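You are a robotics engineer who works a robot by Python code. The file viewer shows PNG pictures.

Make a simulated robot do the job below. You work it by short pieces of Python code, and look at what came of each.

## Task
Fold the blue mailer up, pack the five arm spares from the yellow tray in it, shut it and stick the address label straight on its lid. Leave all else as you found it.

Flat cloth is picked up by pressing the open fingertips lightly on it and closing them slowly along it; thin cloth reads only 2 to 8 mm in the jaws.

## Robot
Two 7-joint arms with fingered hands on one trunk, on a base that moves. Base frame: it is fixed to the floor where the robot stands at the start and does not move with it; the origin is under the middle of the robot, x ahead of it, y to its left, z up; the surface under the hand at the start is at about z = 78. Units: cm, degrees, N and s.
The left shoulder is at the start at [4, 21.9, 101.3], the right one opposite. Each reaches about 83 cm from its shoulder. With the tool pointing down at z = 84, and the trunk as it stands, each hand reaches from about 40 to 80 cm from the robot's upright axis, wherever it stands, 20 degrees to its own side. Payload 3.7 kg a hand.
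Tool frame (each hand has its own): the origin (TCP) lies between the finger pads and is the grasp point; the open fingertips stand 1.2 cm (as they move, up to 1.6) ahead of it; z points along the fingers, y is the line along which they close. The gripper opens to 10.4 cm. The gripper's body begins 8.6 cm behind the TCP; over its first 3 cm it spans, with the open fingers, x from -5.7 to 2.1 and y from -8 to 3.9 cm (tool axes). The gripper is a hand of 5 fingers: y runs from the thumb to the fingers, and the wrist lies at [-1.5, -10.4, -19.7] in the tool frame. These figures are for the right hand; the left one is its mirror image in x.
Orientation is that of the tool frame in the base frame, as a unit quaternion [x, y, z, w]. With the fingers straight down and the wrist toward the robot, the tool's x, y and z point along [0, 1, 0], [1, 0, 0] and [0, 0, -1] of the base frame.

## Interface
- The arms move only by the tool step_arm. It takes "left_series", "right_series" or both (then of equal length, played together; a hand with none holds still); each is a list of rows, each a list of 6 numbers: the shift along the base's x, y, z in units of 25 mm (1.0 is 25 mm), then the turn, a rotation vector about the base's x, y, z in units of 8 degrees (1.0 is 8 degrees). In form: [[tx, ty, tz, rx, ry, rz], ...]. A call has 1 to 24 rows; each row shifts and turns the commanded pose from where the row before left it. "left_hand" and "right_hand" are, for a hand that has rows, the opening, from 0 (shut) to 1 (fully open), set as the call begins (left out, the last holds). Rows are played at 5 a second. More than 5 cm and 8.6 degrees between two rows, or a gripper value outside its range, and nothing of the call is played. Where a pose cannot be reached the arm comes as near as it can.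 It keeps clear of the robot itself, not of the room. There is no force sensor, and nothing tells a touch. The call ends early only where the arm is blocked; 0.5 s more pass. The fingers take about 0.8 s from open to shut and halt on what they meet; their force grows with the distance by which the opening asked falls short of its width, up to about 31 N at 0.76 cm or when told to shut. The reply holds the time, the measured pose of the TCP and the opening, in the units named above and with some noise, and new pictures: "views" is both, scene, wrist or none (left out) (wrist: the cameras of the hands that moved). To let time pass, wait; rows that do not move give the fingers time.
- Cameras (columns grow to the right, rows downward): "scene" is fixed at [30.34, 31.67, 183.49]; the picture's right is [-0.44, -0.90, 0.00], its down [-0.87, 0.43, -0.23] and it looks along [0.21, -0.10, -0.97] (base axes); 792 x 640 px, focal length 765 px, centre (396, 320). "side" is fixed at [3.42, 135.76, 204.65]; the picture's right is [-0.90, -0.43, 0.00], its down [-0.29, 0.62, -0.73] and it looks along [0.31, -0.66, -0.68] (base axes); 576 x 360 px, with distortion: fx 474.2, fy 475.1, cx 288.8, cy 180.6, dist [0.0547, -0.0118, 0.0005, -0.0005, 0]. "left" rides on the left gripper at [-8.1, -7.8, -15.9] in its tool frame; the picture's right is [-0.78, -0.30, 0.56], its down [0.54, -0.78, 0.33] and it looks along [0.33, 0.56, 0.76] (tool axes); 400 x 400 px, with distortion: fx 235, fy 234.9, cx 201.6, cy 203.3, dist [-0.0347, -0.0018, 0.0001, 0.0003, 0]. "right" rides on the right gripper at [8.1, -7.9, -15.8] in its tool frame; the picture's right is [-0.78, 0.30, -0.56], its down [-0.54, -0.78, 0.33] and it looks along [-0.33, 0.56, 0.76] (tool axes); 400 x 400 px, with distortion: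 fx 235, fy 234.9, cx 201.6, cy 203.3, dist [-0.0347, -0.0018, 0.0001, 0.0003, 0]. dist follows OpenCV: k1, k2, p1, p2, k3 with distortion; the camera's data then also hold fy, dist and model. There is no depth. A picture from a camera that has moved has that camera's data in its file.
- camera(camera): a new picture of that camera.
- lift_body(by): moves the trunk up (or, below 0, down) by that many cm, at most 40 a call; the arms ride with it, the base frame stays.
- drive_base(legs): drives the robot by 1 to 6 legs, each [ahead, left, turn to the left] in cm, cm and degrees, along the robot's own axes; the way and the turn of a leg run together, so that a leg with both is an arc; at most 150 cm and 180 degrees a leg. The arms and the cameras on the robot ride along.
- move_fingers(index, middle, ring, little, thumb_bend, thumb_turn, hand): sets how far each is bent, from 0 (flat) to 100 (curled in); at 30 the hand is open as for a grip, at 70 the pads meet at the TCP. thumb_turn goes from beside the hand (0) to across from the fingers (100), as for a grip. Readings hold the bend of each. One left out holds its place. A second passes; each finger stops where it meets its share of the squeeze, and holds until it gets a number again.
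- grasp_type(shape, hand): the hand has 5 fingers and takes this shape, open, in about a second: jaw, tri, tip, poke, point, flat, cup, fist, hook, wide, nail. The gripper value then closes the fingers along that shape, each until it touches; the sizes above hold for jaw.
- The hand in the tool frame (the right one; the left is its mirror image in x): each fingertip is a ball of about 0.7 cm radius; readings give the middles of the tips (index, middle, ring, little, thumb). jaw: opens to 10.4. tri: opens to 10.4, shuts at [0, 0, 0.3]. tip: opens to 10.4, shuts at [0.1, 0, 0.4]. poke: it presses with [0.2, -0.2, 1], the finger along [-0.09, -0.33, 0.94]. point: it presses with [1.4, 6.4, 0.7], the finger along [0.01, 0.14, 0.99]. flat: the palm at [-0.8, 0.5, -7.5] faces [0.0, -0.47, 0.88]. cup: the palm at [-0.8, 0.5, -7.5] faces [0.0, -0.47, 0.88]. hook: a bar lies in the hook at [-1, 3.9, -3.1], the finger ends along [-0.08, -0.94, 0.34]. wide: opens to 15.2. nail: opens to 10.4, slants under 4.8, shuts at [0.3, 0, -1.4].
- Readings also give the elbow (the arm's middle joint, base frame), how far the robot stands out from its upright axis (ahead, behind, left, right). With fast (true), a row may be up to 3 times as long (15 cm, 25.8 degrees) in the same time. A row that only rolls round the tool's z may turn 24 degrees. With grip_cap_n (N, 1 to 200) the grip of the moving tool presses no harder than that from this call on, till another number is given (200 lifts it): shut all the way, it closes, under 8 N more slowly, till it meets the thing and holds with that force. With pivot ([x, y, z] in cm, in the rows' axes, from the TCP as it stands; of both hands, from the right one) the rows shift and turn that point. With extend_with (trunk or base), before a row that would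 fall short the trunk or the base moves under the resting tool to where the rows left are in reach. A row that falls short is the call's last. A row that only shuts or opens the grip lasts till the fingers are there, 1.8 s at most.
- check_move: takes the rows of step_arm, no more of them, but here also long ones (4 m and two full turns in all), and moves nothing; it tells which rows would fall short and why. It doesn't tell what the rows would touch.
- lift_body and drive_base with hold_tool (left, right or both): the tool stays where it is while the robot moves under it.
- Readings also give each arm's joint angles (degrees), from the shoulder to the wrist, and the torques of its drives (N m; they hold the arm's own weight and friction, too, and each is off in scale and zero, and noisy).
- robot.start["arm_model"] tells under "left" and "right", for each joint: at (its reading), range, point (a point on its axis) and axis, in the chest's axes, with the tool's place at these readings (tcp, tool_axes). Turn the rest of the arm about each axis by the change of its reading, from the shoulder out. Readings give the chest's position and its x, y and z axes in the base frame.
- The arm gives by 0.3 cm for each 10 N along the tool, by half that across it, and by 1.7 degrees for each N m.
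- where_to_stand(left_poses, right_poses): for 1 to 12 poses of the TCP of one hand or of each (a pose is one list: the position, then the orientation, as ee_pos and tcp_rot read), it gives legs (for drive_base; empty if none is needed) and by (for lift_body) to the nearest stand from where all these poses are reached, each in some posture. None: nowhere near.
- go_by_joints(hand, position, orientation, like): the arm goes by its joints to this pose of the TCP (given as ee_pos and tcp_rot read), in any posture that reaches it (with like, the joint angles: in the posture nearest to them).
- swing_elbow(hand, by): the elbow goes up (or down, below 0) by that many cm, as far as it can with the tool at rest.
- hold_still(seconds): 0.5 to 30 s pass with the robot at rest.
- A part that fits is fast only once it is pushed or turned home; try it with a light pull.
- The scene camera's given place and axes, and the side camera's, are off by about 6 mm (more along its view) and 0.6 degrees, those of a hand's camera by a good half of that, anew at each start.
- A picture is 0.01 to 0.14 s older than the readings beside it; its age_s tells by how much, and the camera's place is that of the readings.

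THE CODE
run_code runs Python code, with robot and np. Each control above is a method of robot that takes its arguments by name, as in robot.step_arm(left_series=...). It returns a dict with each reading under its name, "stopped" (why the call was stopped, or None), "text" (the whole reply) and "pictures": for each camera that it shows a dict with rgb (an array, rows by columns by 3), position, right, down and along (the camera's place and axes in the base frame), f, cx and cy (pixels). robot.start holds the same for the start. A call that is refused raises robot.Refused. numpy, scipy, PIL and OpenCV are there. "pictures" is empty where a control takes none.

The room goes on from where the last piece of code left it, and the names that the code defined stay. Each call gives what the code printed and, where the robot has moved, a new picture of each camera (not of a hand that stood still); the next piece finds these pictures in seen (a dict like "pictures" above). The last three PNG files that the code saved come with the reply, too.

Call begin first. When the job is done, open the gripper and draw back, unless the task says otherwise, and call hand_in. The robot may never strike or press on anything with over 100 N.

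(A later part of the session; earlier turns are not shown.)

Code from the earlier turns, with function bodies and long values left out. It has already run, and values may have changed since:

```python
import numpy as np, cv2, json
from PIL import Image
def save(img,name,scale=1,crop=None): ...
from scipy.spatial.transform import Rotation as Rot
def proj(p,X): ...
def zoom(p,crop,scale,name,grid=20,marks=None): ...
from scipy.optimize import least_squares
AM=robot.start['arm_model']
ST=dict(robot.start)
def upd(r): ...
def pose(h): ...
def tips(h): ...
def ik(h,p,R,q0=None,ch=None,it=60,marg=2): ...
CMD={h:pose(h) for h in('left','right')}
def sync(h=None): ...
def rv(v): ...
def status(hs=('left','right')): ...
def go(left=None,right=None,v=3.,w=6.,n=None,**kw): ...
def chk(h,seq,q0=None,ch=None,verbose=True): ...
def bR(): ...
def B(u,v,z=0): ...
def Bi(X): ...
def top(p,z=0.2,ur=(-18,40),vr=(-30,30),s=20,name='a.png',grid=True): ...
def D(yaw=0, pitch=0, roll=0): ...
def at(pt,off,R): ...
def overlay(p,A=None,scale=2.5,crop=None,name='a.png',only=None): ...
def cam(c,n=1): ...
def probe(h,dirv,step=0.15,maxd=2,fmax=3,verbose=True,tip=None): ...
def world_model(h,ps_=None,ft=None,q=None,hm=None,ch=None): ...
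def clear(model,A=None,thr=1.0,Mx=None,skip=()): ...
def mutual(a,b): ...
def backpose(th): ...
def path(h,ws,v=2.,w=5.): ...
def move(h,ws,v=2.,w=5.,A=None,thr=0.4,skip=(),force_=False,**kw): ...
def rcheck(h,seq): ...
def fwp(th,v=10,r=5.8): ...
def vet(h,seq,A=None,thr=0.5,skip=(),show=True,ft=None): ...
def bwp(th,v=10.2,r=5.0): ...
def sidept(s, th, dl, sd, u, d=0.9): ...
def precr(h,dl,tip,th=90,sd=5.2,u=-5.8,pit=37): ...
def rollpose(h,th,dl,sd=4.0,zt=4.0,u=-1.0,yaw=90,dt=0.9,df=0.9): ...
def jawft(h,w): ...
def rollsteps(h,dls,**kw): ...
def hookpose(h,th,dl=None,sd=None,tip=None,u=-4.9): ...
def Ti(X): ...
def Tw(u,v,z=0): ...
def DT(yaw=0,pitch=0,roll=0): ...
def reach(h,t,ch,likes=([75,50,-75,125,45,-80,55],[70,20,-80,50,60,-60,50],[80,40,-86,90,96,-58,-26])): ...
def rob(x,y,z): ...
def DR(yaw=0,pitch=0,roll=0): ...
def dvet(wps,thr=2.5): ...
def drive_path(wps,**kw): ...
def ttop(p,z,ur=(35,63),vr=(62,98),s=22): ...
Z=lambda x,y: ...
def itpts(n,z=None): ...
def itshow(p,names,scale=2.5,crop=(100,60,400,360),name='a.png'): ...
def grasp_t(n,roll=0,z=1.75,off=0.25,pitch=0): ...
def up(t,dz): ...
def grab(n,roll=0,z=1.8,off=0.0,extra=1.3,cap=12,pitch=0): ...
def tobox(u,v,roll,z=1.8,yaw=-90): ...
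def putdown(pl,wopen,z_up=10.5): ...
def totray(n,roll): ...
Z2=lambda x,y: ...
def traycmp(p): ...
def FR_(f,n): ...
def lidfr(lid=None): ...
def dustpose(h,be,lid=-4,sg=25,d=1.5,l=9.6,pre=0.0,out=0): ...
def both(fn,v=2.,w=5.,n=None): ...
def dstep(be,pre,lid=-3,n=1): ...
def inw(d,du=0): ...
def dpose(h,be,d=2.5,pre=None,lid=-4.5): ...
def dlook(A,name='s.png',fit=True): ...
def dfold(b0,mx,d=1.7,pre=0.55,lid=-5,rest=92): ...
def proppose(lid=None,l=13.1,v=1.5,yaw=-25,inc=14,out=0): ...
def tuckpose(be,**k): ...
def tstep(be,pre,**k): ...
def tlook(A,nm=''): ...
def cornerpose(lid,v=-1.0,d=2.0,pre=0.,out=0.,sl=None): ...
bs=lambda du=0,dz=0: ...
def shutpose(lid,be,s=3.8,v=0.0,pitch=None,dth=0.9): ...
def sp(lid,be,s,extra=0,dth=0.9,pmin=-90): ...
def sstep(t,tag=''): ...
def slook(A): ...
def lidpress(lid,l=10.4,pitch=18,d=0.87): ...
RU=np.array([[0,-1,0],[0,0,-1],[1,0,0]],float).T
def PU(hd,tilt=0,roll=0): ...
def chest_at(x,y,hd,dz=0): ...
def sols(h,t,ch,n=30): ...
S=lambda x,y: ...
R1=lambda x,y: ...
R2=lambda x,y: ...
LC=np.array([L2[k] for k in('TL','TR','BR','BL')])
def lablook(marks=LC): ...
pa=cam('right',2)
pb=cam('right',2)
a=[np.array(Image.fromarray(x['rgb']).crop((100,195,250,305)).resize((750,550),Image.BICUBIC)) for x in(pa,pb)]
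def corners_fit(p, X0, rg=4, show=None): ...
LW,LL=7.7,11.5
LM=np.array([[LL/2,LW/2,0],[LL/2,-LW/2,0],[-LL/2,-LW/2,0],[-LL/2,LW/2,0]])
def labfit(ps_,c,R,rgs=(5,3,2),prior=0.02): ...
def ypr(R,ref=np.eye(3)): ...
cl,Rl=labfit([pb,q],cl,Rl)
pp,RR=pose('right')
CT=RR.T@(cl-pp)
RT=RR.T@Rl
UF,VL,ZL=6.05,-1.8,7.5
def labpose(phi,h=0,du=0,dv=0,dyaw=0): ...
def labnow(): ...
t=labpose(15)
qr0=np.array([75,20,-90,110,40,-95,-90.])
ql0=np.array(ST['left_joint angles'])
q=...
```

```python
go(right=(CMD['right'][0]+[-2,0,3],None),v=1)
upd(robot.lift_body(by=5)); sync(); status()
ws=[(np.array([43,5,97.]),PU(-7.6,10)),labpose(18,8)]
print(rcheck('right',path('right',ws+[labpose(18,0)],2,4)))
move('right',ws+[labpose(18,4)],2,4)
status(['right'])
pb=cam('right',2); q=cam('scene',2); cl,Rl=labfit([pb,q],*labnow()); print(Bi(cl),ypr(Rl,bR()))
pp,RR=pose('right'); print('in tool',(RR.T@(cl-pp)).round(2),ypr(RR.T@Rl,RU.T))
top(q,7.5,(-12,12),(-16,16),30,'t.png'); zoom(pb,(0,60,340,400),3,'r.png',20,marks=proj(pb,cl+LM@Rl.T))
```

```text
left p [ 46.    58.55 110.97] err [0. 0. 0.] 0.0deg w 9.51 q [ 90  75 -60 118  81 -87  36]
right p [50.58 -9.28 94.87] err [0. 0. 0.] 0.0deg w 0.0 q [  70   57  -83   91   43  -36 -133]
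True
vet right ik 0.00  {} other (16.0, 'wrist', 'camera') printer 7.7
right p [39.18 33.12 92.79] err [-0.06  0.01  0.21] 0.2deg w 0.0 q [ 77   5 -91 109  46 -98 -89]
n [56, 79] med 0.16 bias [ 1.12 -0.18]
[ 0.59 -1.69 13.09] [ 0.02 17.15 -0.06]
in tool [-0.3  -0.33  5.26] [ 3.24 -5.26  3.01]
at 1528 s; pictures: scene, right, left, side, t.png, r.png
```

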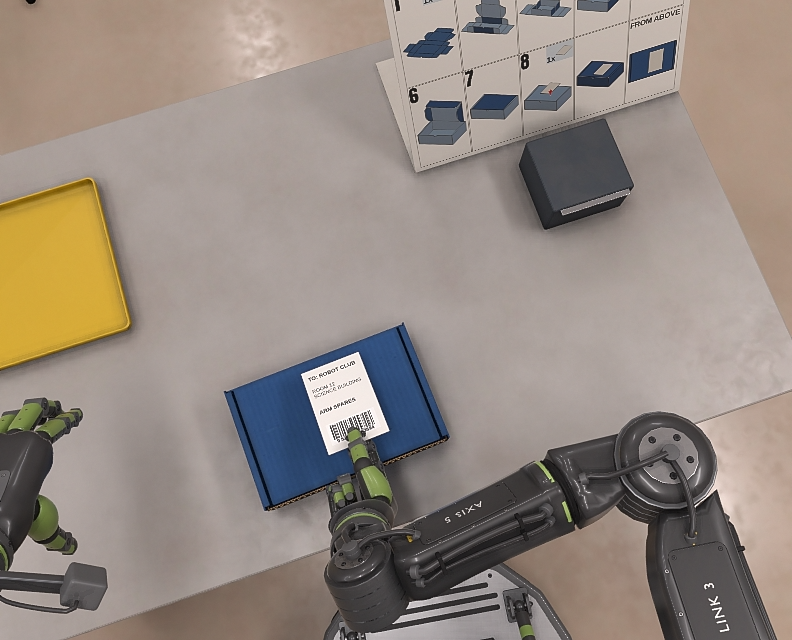

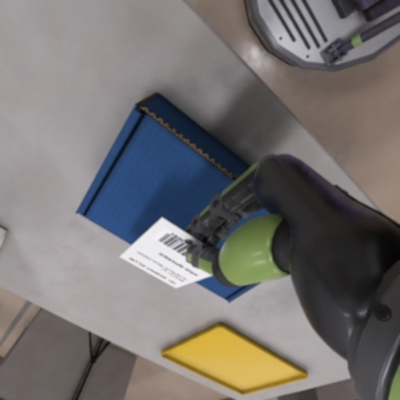

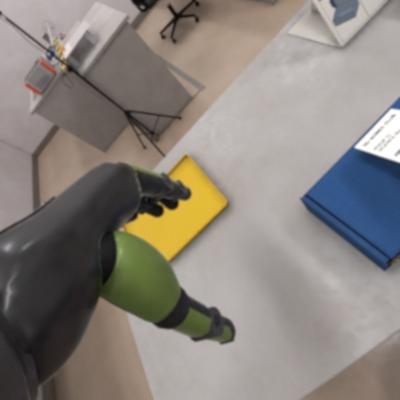

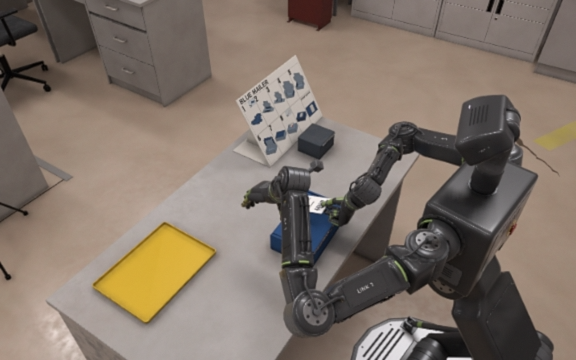

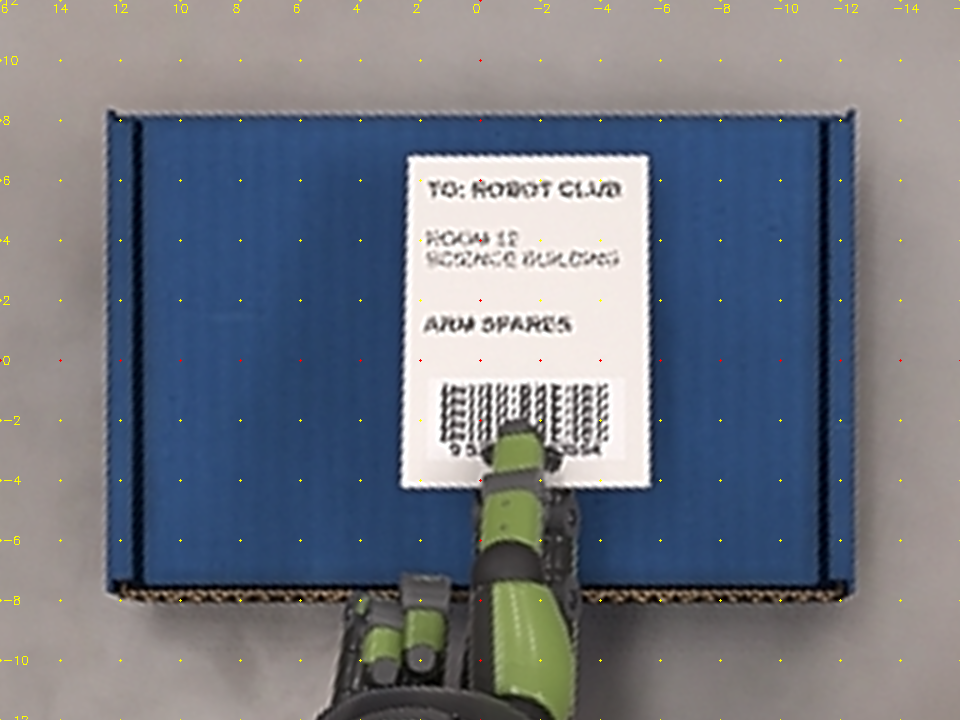

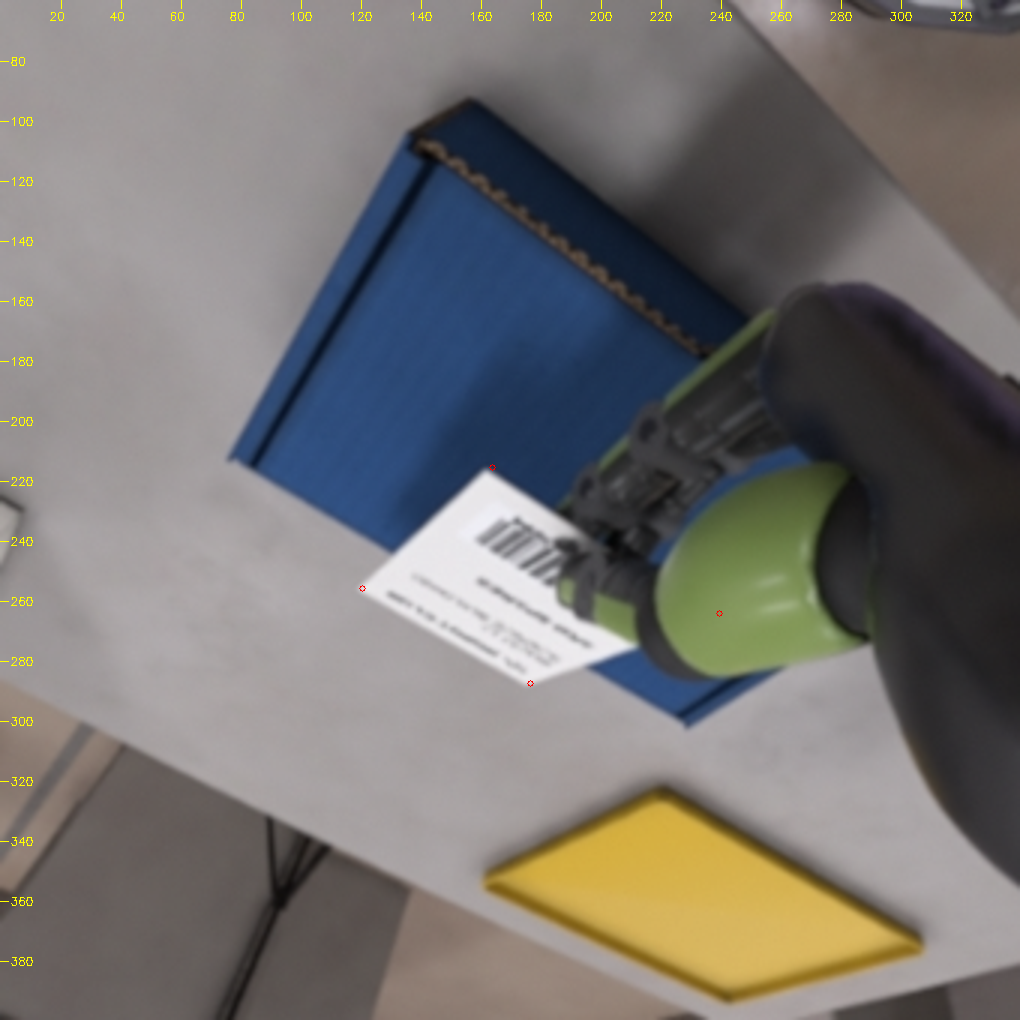

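```python
upd(robot.grasp_type(shape='poke',hand='left')); print(np.array(ST['left_fingertips']).round(2),ST['left_bend'])
LP=np.array(ST['left_fingertips'])[0]
def pokepose(u,v,z,yaw=-65,pitch=8): return at(B(u,v,z),LP,D(yaw,pitch))
for t in (pokepose(5.3,-1.8,8.5),pokepose(5.3,-1.8,13)):
    ql,_=chk('left',path('left',[t],3,6)); print(mutual(world_model('left',t,q=ql),world_model('right',labpose(18),q=ST['right_joint angles'])),clear(world_model('left',t,q=ql),thr=2))
move('left',[pokepose(6,10,16)],3,6)
pl=cam('left',2); overlay(pl,None,2.5,None,'l.png',only=('lid',)); cl,Rl=labfit([pb,q,pl],*labnow()); print(Bi(cl),ypr(Rl,bR()))
```

```text
[[-0.21  0.34  0.4 ]
 [ 0.94 -0.4  -4.27]
 [ 2.57 -0.76 -5.14]
 [ 3.76 -0.91 -5.46]
 [-1.16  0.13 -3.89]] [70.0, 90.0, 93.0, 92.0, 100.0, 93.0]
left max err 0.00 q [ 66.  41. -76.  93.  75. -43.  -4.]
(3.8, 'camera', 'flange') {'lid:index3': 0.3, 'lid:index2': 1.9}
left max err 0.00 q [ 69.  41. -74.  96.  77. -49.  -3.]
(4.6, 'camera', 'wrist') {}
vet left ik 0.00  {} other (11.5, 'camera', 'wrist') printer 47.0
n [61, 77, 61] med 0.20 bias [ 0.3  -0.32  0.53]
[ 0.57 -1.81 13.28] [ 0.33 17.57  0.27]
at 1534 s; pictures: scene, left, side, l.png
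```

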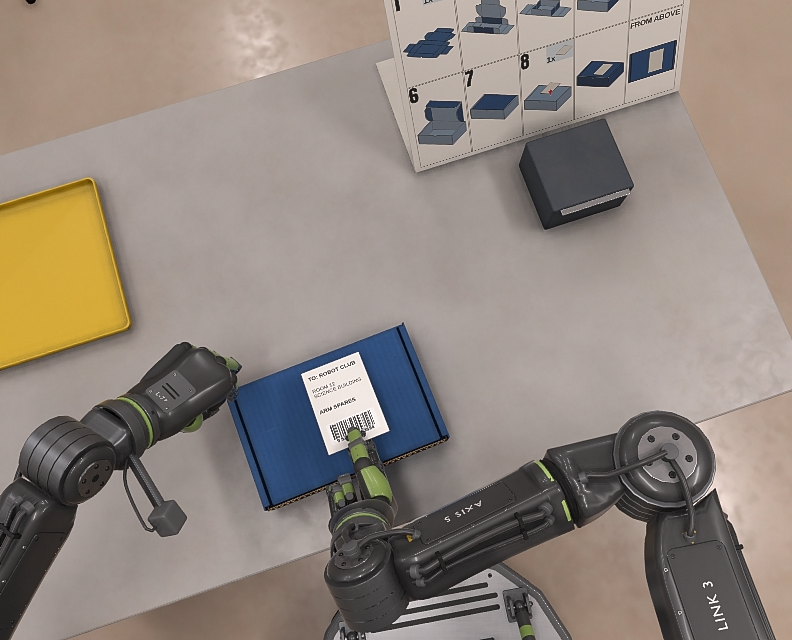

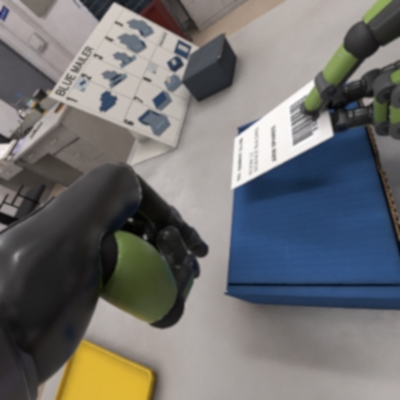

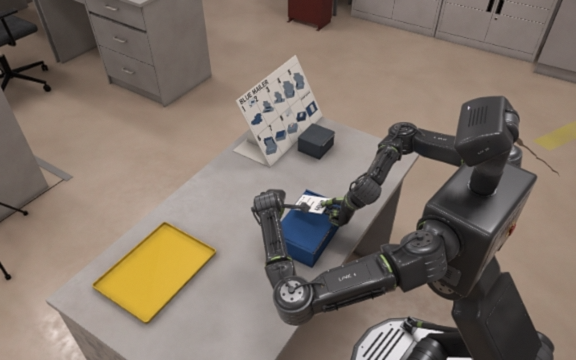

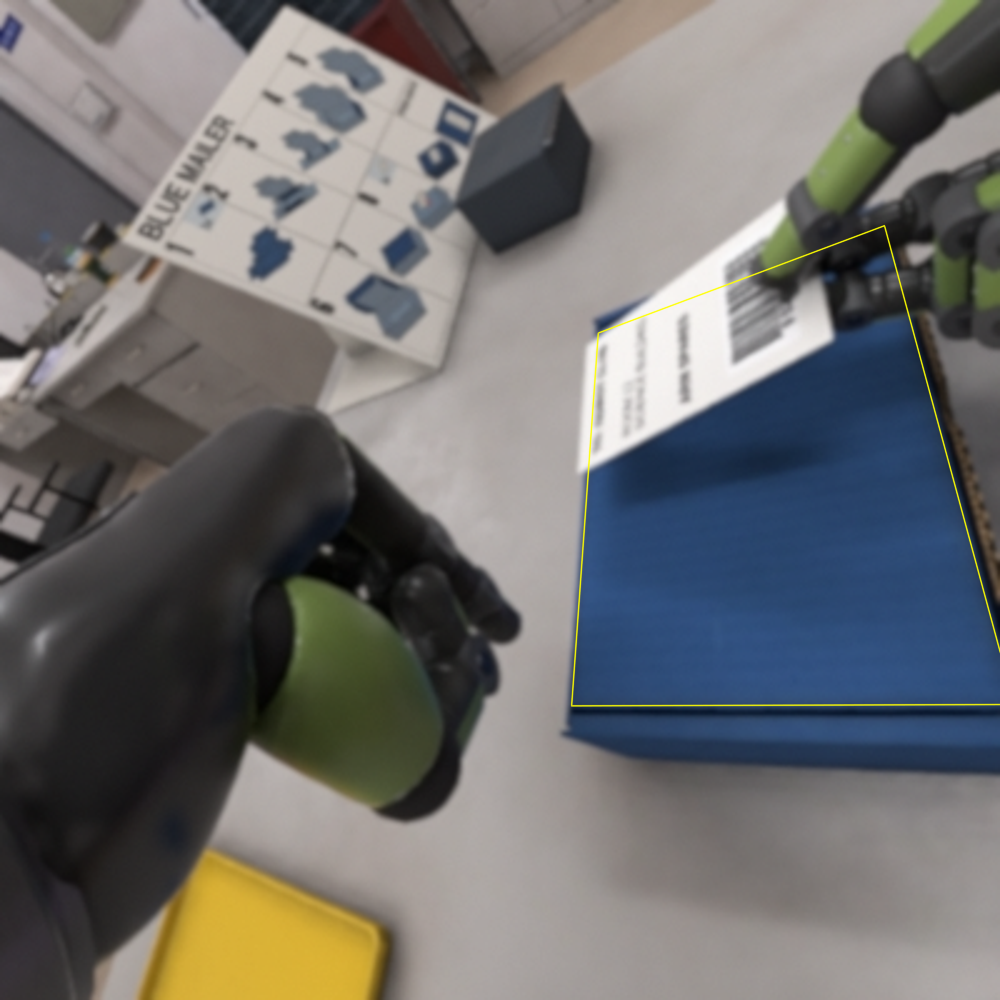

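```python
move('left',[pokepose(5.3,6,12,-75,8)],2,5)
go(left=pokepose(5.3,6,8.7,-75,8),v=1)
probe('left',[0,0,-1],0.1,1.0,2.0,tip=0)
go(left=pokepose(5.3,7,12,-75,8),v=1)
go(right=labpose(18,1.0),v=0.6)
def lab3():
    P=[cam('right',2),cam('scene',2),cam('left',2)]; c,R=labfit(P,*labnow()); print('centre',Bi(c).round(2),ypr(R,bR()),'\ncorners',Bi(c+LM@R.T).round(2).tolist()); return P,c,R
P,cl,Rl=lab3(); zoom(P[2],(140,20,400,280),3.6,'l.png',20,marks=proj(P[2],cl+LM@Rl.T)); top(P[1],7.5,(-12,12),(-16,16),30,'t.png')
```

```text
vet left ik 0.00  {} other (9.5, 'index1', 'middle3') printer 42.0
0.10 [5.17 6.12 8.69] F [-0.34  1.36  1.98] lag -0.05 [71.0, 93.0, 95.0, 96.0, 100.0, 100.0]
0.20 [5.16 6.11 8.67] F [ 1.41 -0.81  0.35] lag 0.03 [71.0, 93.0, 95.0, 96.0, 100.0, 100.0]
0.30 [5.15 6.12 8.65] F [ 2.11 -1.49 -0.4 ] lag 0.11 [71.0, 93.0, 95.0, 96.0, 100.0, 100.0]
0.40 [5.13 6.17 8.47] F [-0.14  0.65  1.29] lag 0.03 [71.0, 93.0, 95.0, 96.0, 100.0, 100.0]
0.50 [5.19 6.04 8.31] F [0.86 0.96 1.19] lag -0.03 [71.0, 93.0, 95.0, 96.0, 100.0, 100.0]
0.60 [5.17 6.16 8.18] F [ 1.44 -0.97  0.68] lag -0.06 [71.0, 93.0, 95.0, 96.0, 100.0, 100.0]
0.70 [5.24 6.23 8.08] F [ 1.25 -0.87  2.31] lag 0.03 [71.0, 93.0, 95.0, 96.0, 100.0, 100.0]
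n [55, 78, 64] med 0.24 bias [-0.04 -0.15  0.46]
centre [ 0.56 -1.8  10.65] [-0.15 18.33 -0.19] 
corners [[6.03, 2.04, 8.83], [6.02, -5.66, 8.85], [-4.9, -5.64, 12.47], [-4.89, 2.06, 12.45]]
at 1544 s; pictures: scene, right, left, side, l.png, t.png
```

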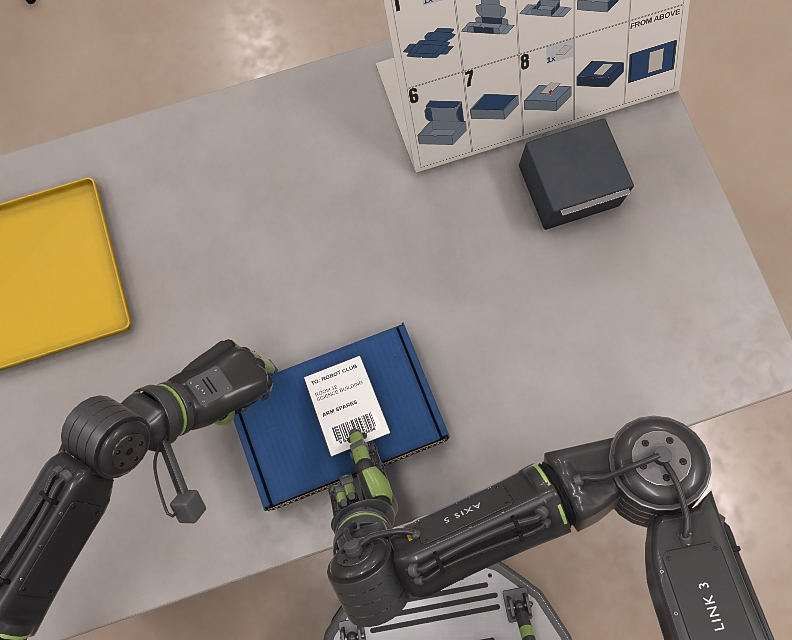

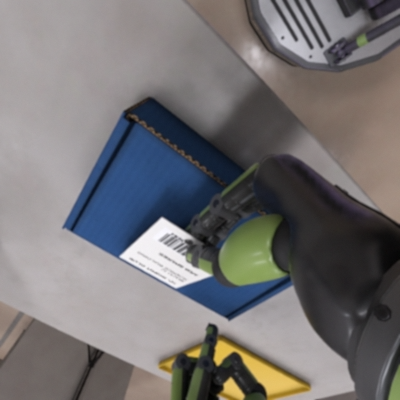

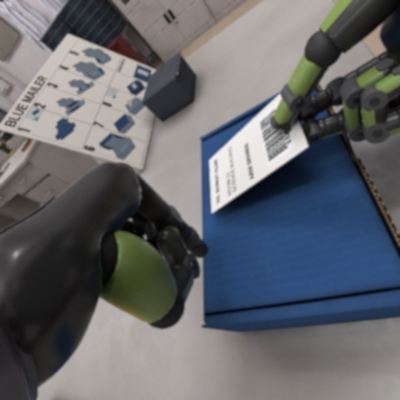

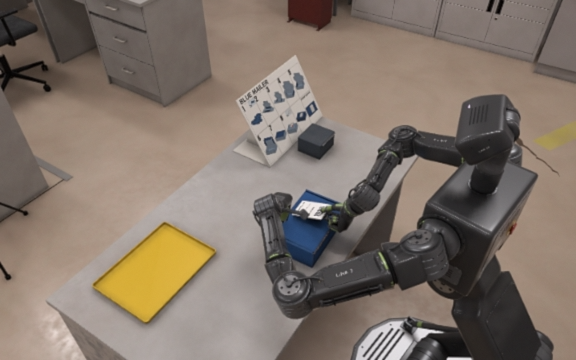

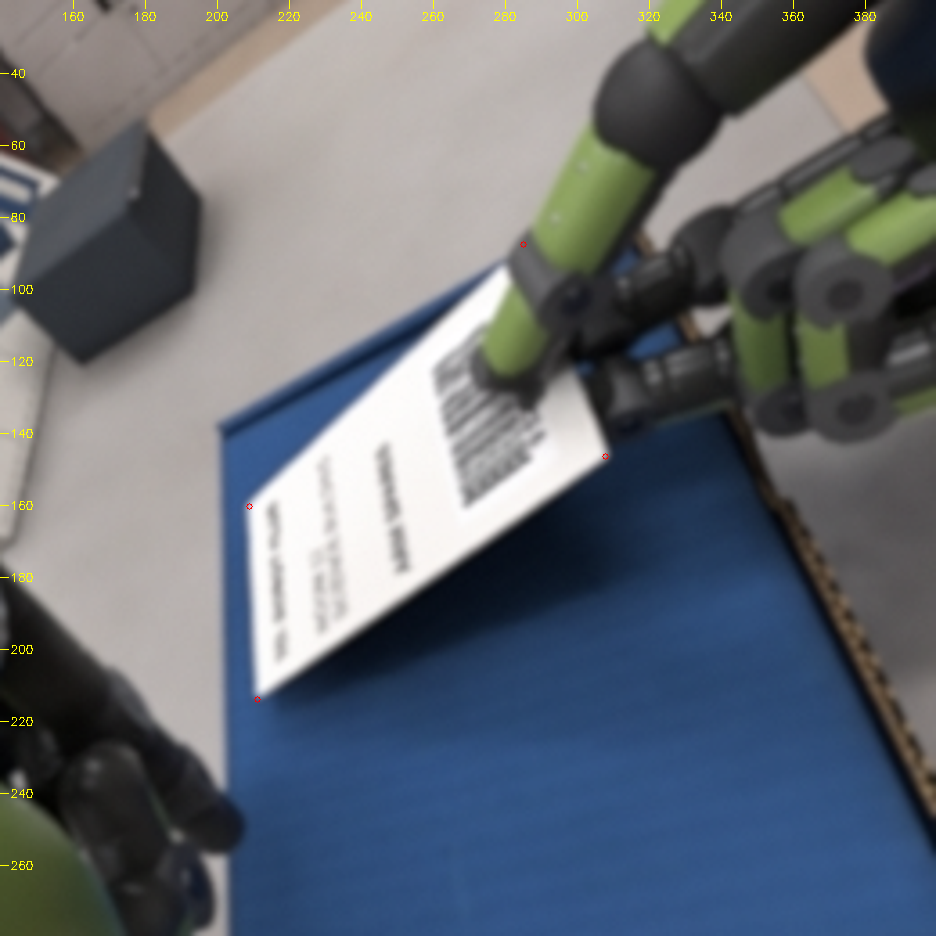

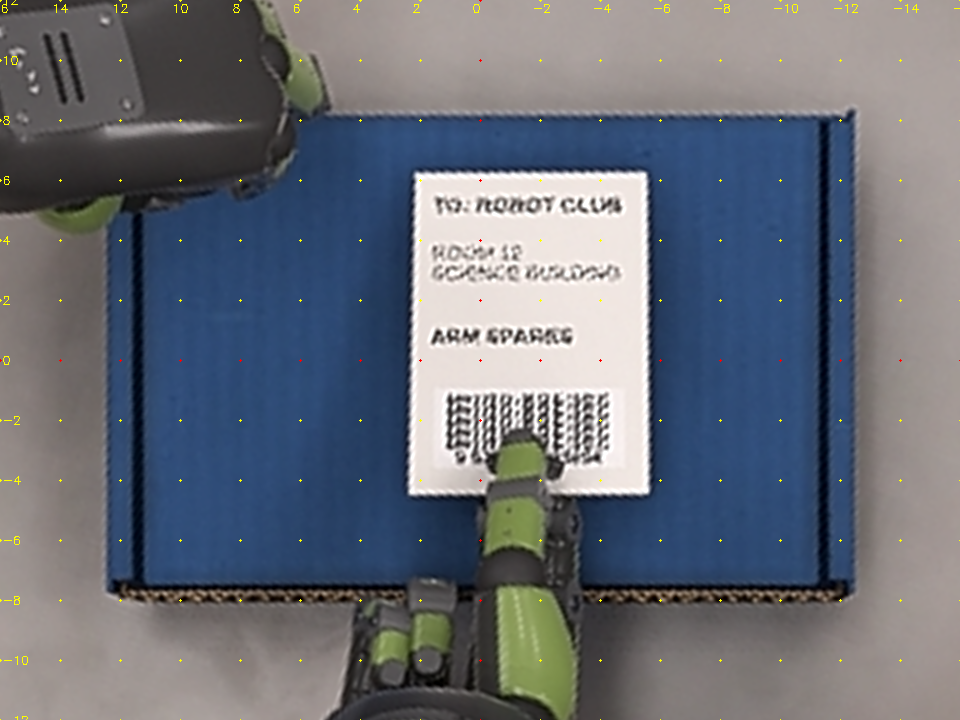

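```python
go(right=labpose(19,0.2),v=0.4); go(right=labpose(19,-0.3),v=0.25)
status(['right'])
move('left',[pokepose(5.3,1.5,11.5,-75,8)],1.5,5)
P,cl,Rl=lab3(); zoom(P[2],(120,40,380,300),3.6,'l.png',20,marks=proj(P[2],cl+LM@Rl.T))
a=[np.array(Image.fromarray(x['rgb']).crop((100,195,250,305)).resize((750,550),Image.BICUBIC)) for x in(pb,P[0])]; save(np.hstack(a),'r.png')
```

```text
right p [39.2  33.12 88.71] err [-0.09  0.01  0.25] 0.3deg w 0.0 q [ 73   5 -95 106  43 -94 -88]
vet left ik 0.00  {} other (7.7, 'camera', 'wrist') printer 37.6
n [6, 71, 52] med 0.12 bias [ 0.01 -0.23  0.52]
centre [ 0.68 -1.78  9.18] [ 0.22 17.92 -0.45] 
corners [[6.13, 2.09, 7.38], [6.18, -5.61, 7.44], [-4.77, -5.65, 10.97], [-4.81, 2.05, 10.92]]
at 1547 s; pictures: scene, right, left, side, l.png, r.png
```

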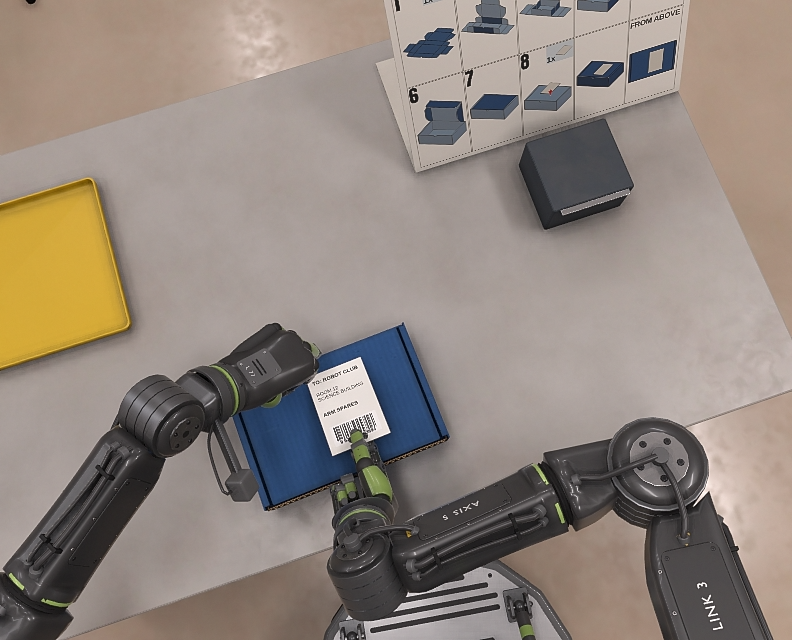

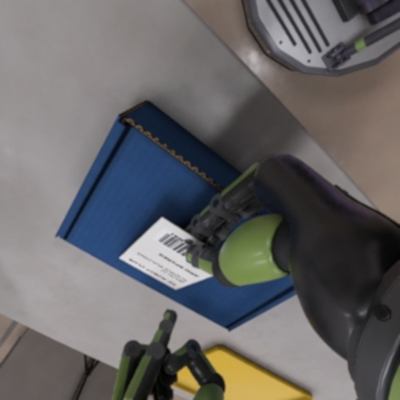

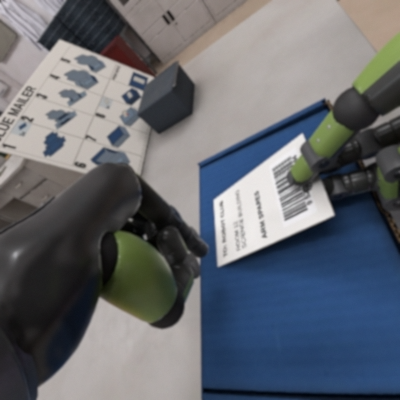

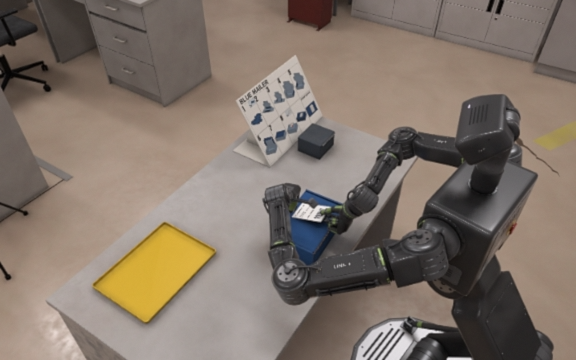

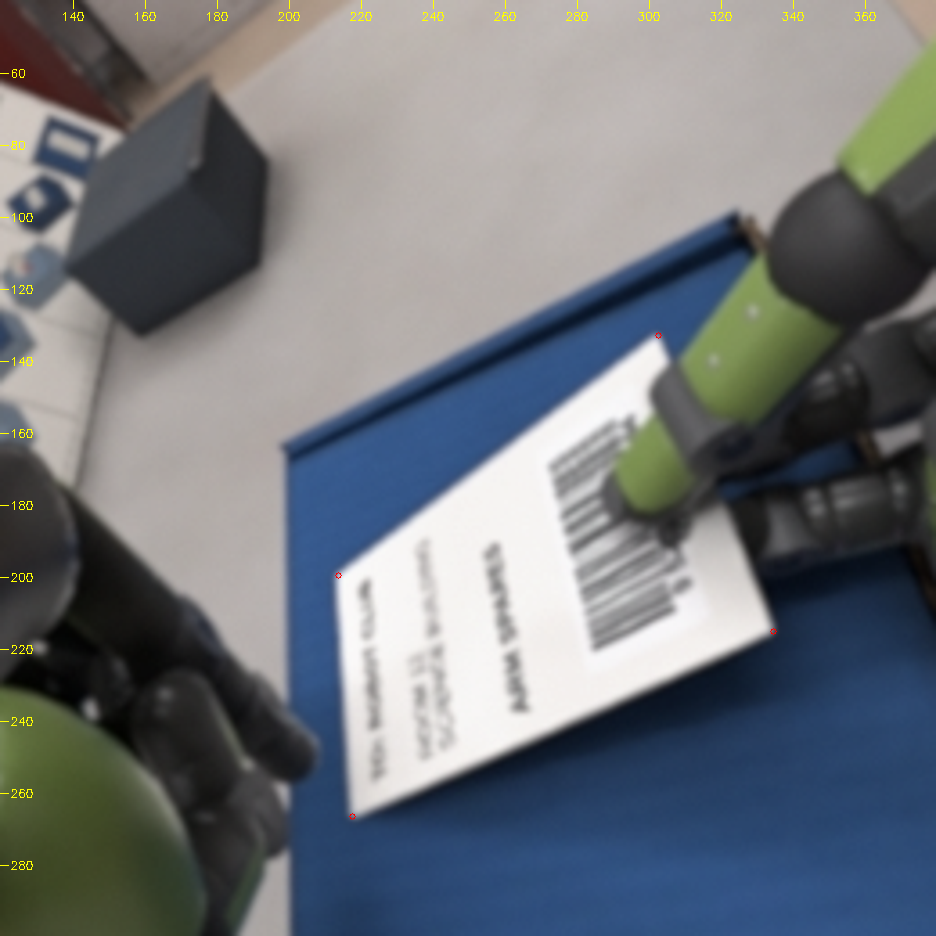

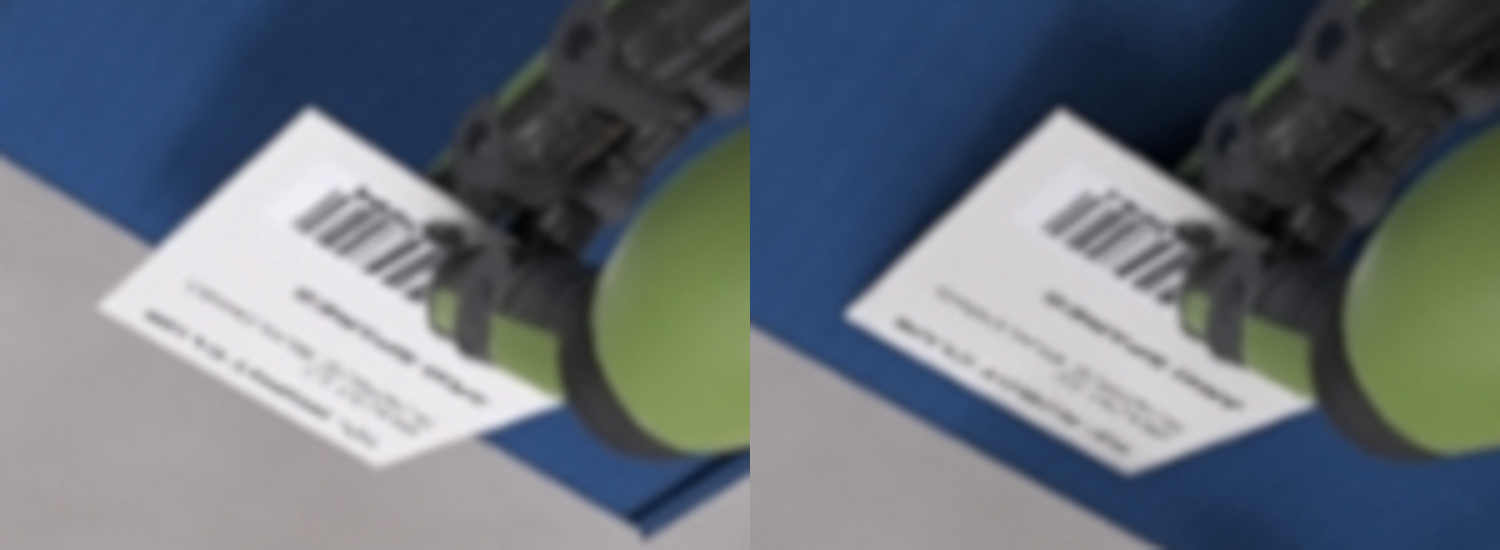

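```python
move('left',[pokepose(5.4,-1.85,10.5,-75,8)],1.2,5)
go(left=pokepose(5.4,-1.85,8.9,-75,8),v=0.5)
print(Bi(tips('left')[0]))
probe('left',[0,0,-1],0.12,0.72,3.0,tip=0)
P=[cam('right',2),cam('scene',2),cam('left',2)]
zoom(P[2],(120,100,380,360),3.6,'l.png',20); zoom(P[0],(80,170,260,340),5,'r.png',20)
```

```text
vet left ik 0.02  {} other (6.2, 'camera', 'flange') printer 34.1
[ 5.34 -1.83  9.02]
0.12 [ 5.35 -1.63  8.92] F [-1.53  2.25  2.19] lag 0.00 [71.0, 93.0, 95.0, 96.0, 100.0, 100.0]
0.24 [ 5.37 -1.65  8.63] F [-1.37  2.38  1.97] lag -0.17 [71.0, 93.0, 95.0, 96.0, 100.0, 100.0]
0.36 [ 5.36 -1.66  8.61] F [-0.24  0.76  1.14] lag -0.07 [71.0, 93.0, 95.0, 96.0, 100.0, 100.0]
0.48 [ 5.42 -1.73  8.4 ] F [-1.54  2.63  2.21] lag -0.16 [71.0, 93.0, 95.0, 96.0, 100.0, 100.0]
0.60 [ 5.42 -1.74  8.38] F [-0.86  2.08  3.44] lag -0.06 [71.0, 93.0, 95.0, 96.0, 100.0, 100.0]
at 1551 s; pictures: scene, left, side, l.png, r.png
```

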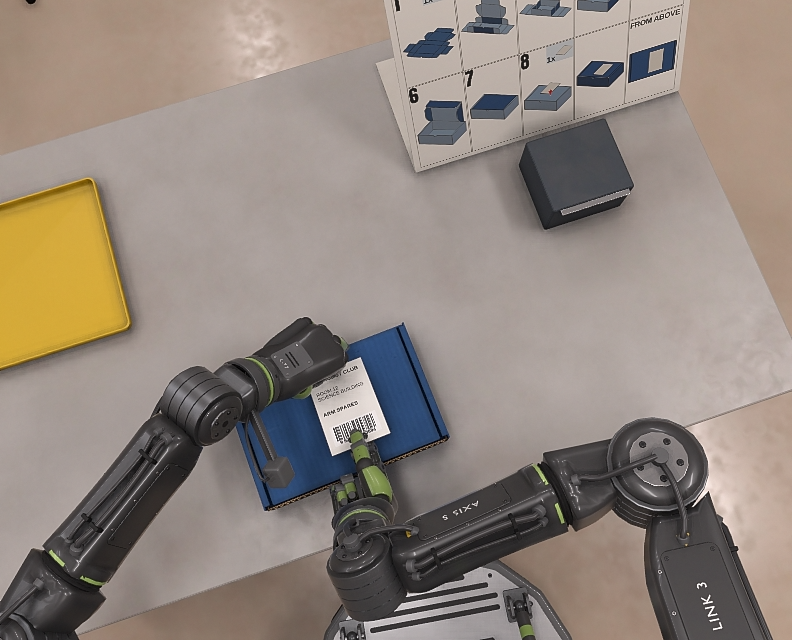

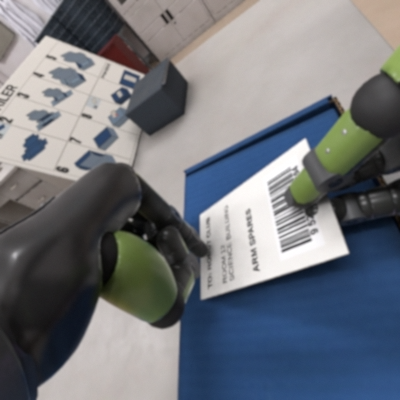

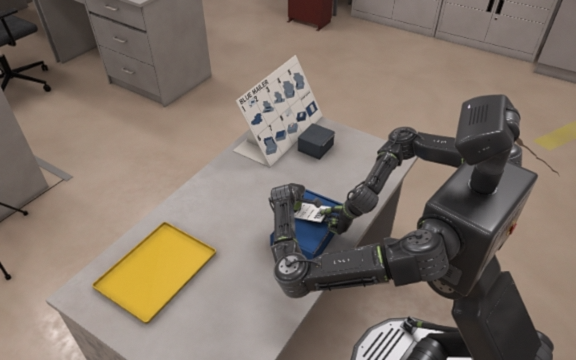

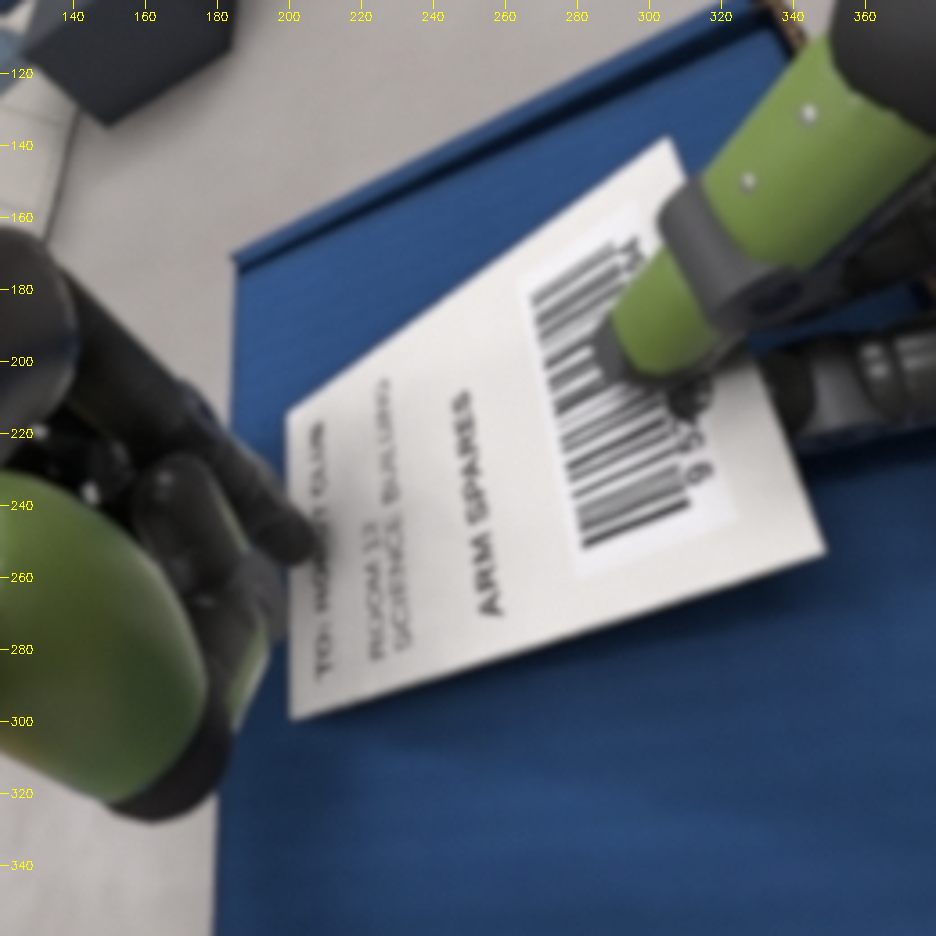

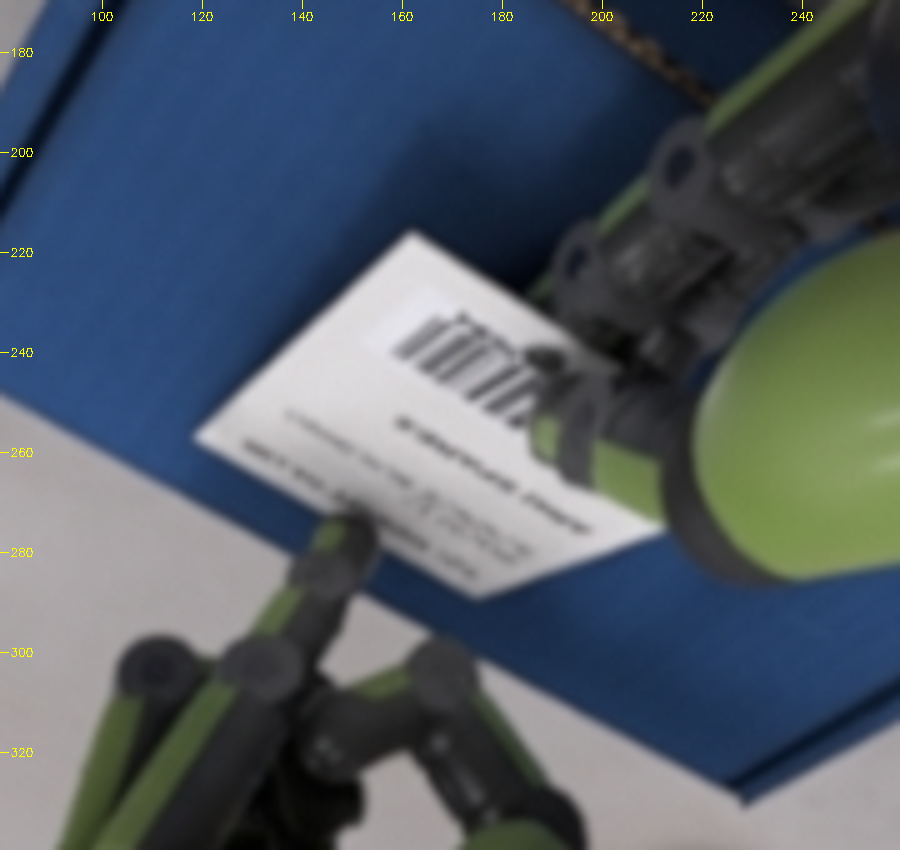

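```python
go(left=(CMD['left'][0]+[0,0,-0.15],None),n=1)
upd(robot.move_fingers(thumb_bend=56,hand='right')); print(np.array(ST['right_fingertips']).round(2),ST['right_bend']); print(Bi(tips('right')).round(2), Bi(tips('left')[0]))
def l2():
    P=[cam('right',2),cam('scene',2),cam('left',2)]
    zoom(P[2],(120,100,400,360),3.4,'l.png',20); top(P[1],7.5,(-12,12),(-16,16),30,'t.png'); return P
P=l2()
```

```text
[[ 0.83  0.49  0.53]
 [-0.8   0.32  0.45]
 [-2.49 -0.51 -6.45]
 [-3.63 -0.45 -7.11]
 [-0.04 -2.19  0.25]] [69.0, 71.0, 100.0, 100.0, 62.0, 100.0]
[[ -4.13  -2.59  10.15]
 [ -4.07  -0.95  10.21]
 [-10.02   1.21  13.55]
 [-10.61   2.39  13.66]
 [ -3.29  -1.55  12.65]] [ 5.42 -1.75  8.39]
at 1553 s; pictures: scene, right, side, l.png, t.png
```

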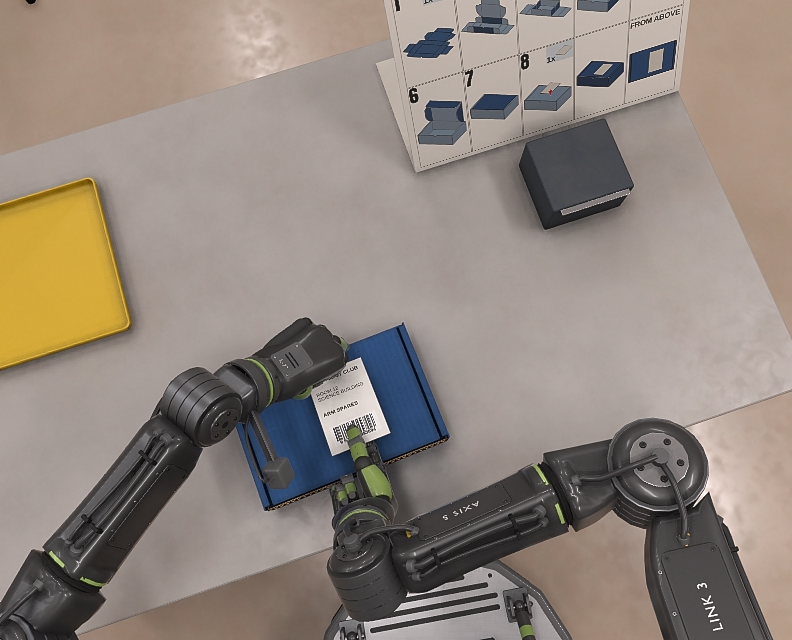

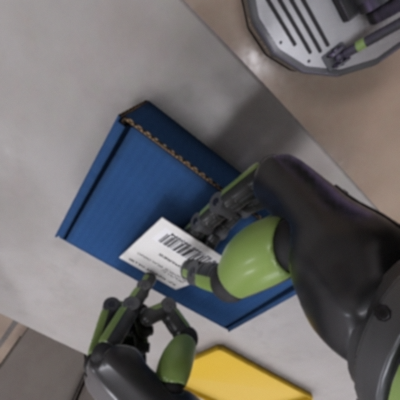

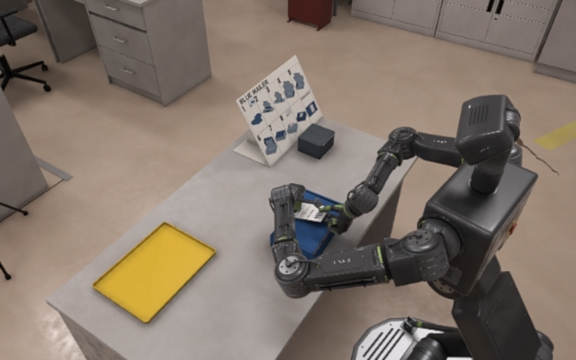

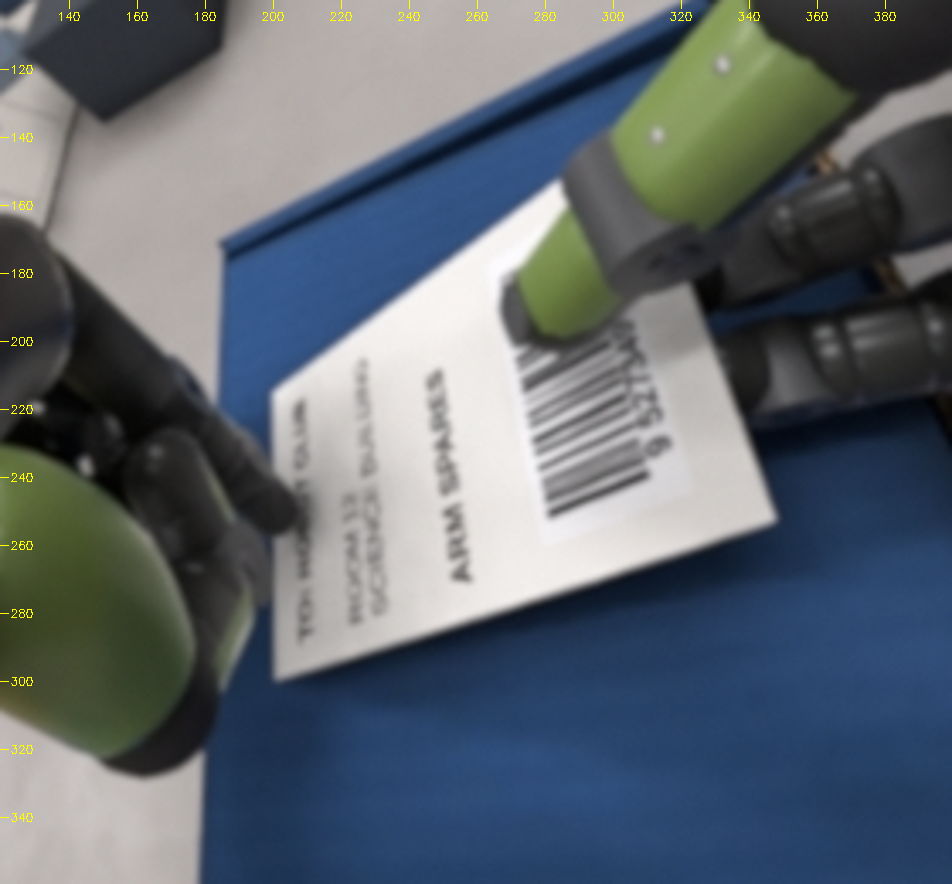

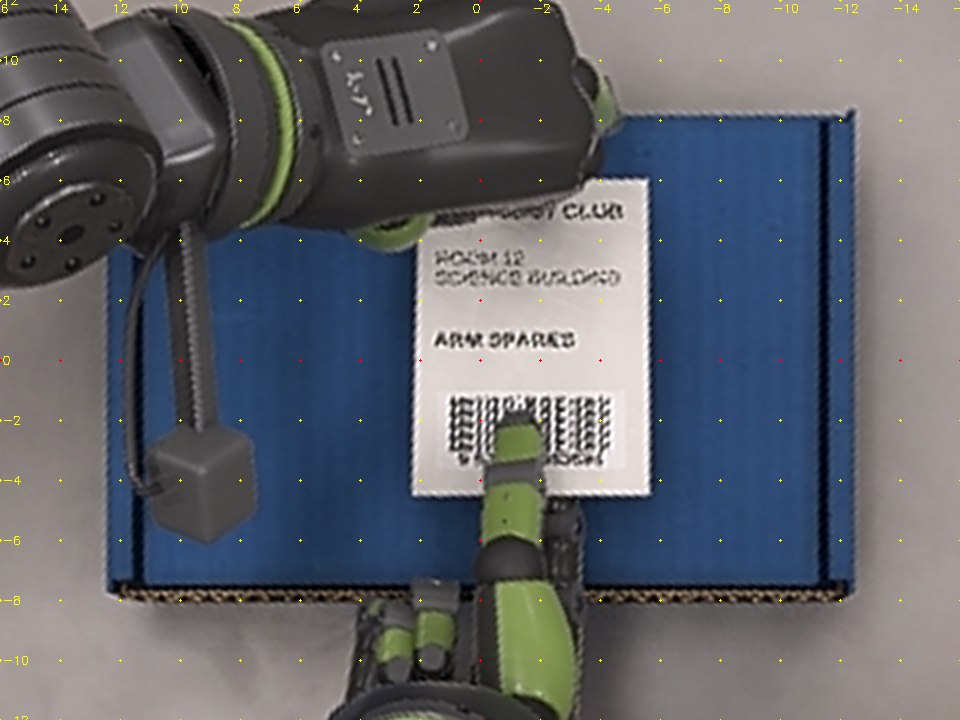

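```python
p0=CMD['right'][0]; l0=CMD['left'][0]
go(right=(p0+bR()@np.array([-0.8,0,-0.15]),None),left=(l0,None),n=5)
print(Bi(tips('right'))[:2].round(2), Bi(tips('left')[0]))
go(right=(p0+bR()@np.array([-1.4,0,-0.35]),None),left=(l0+[0,0,-0.05],None),n=5)
print(Bi(tips('right'))[:2].round(2), Bi(tips('left')[0]))
P=l2()
```

```text
[[-4.8  -2.73 10.08]
 [-4.71 -0.97  9.94]] [ 5.4  -1.75  8.37]
[[-5.42 -2.85  9.97]
 [-5.32 -1.09  9.83]] [ 5.37 -1.76  8.48]
at 1556 s; pictures: scene, right, side, l.png, t.png
```

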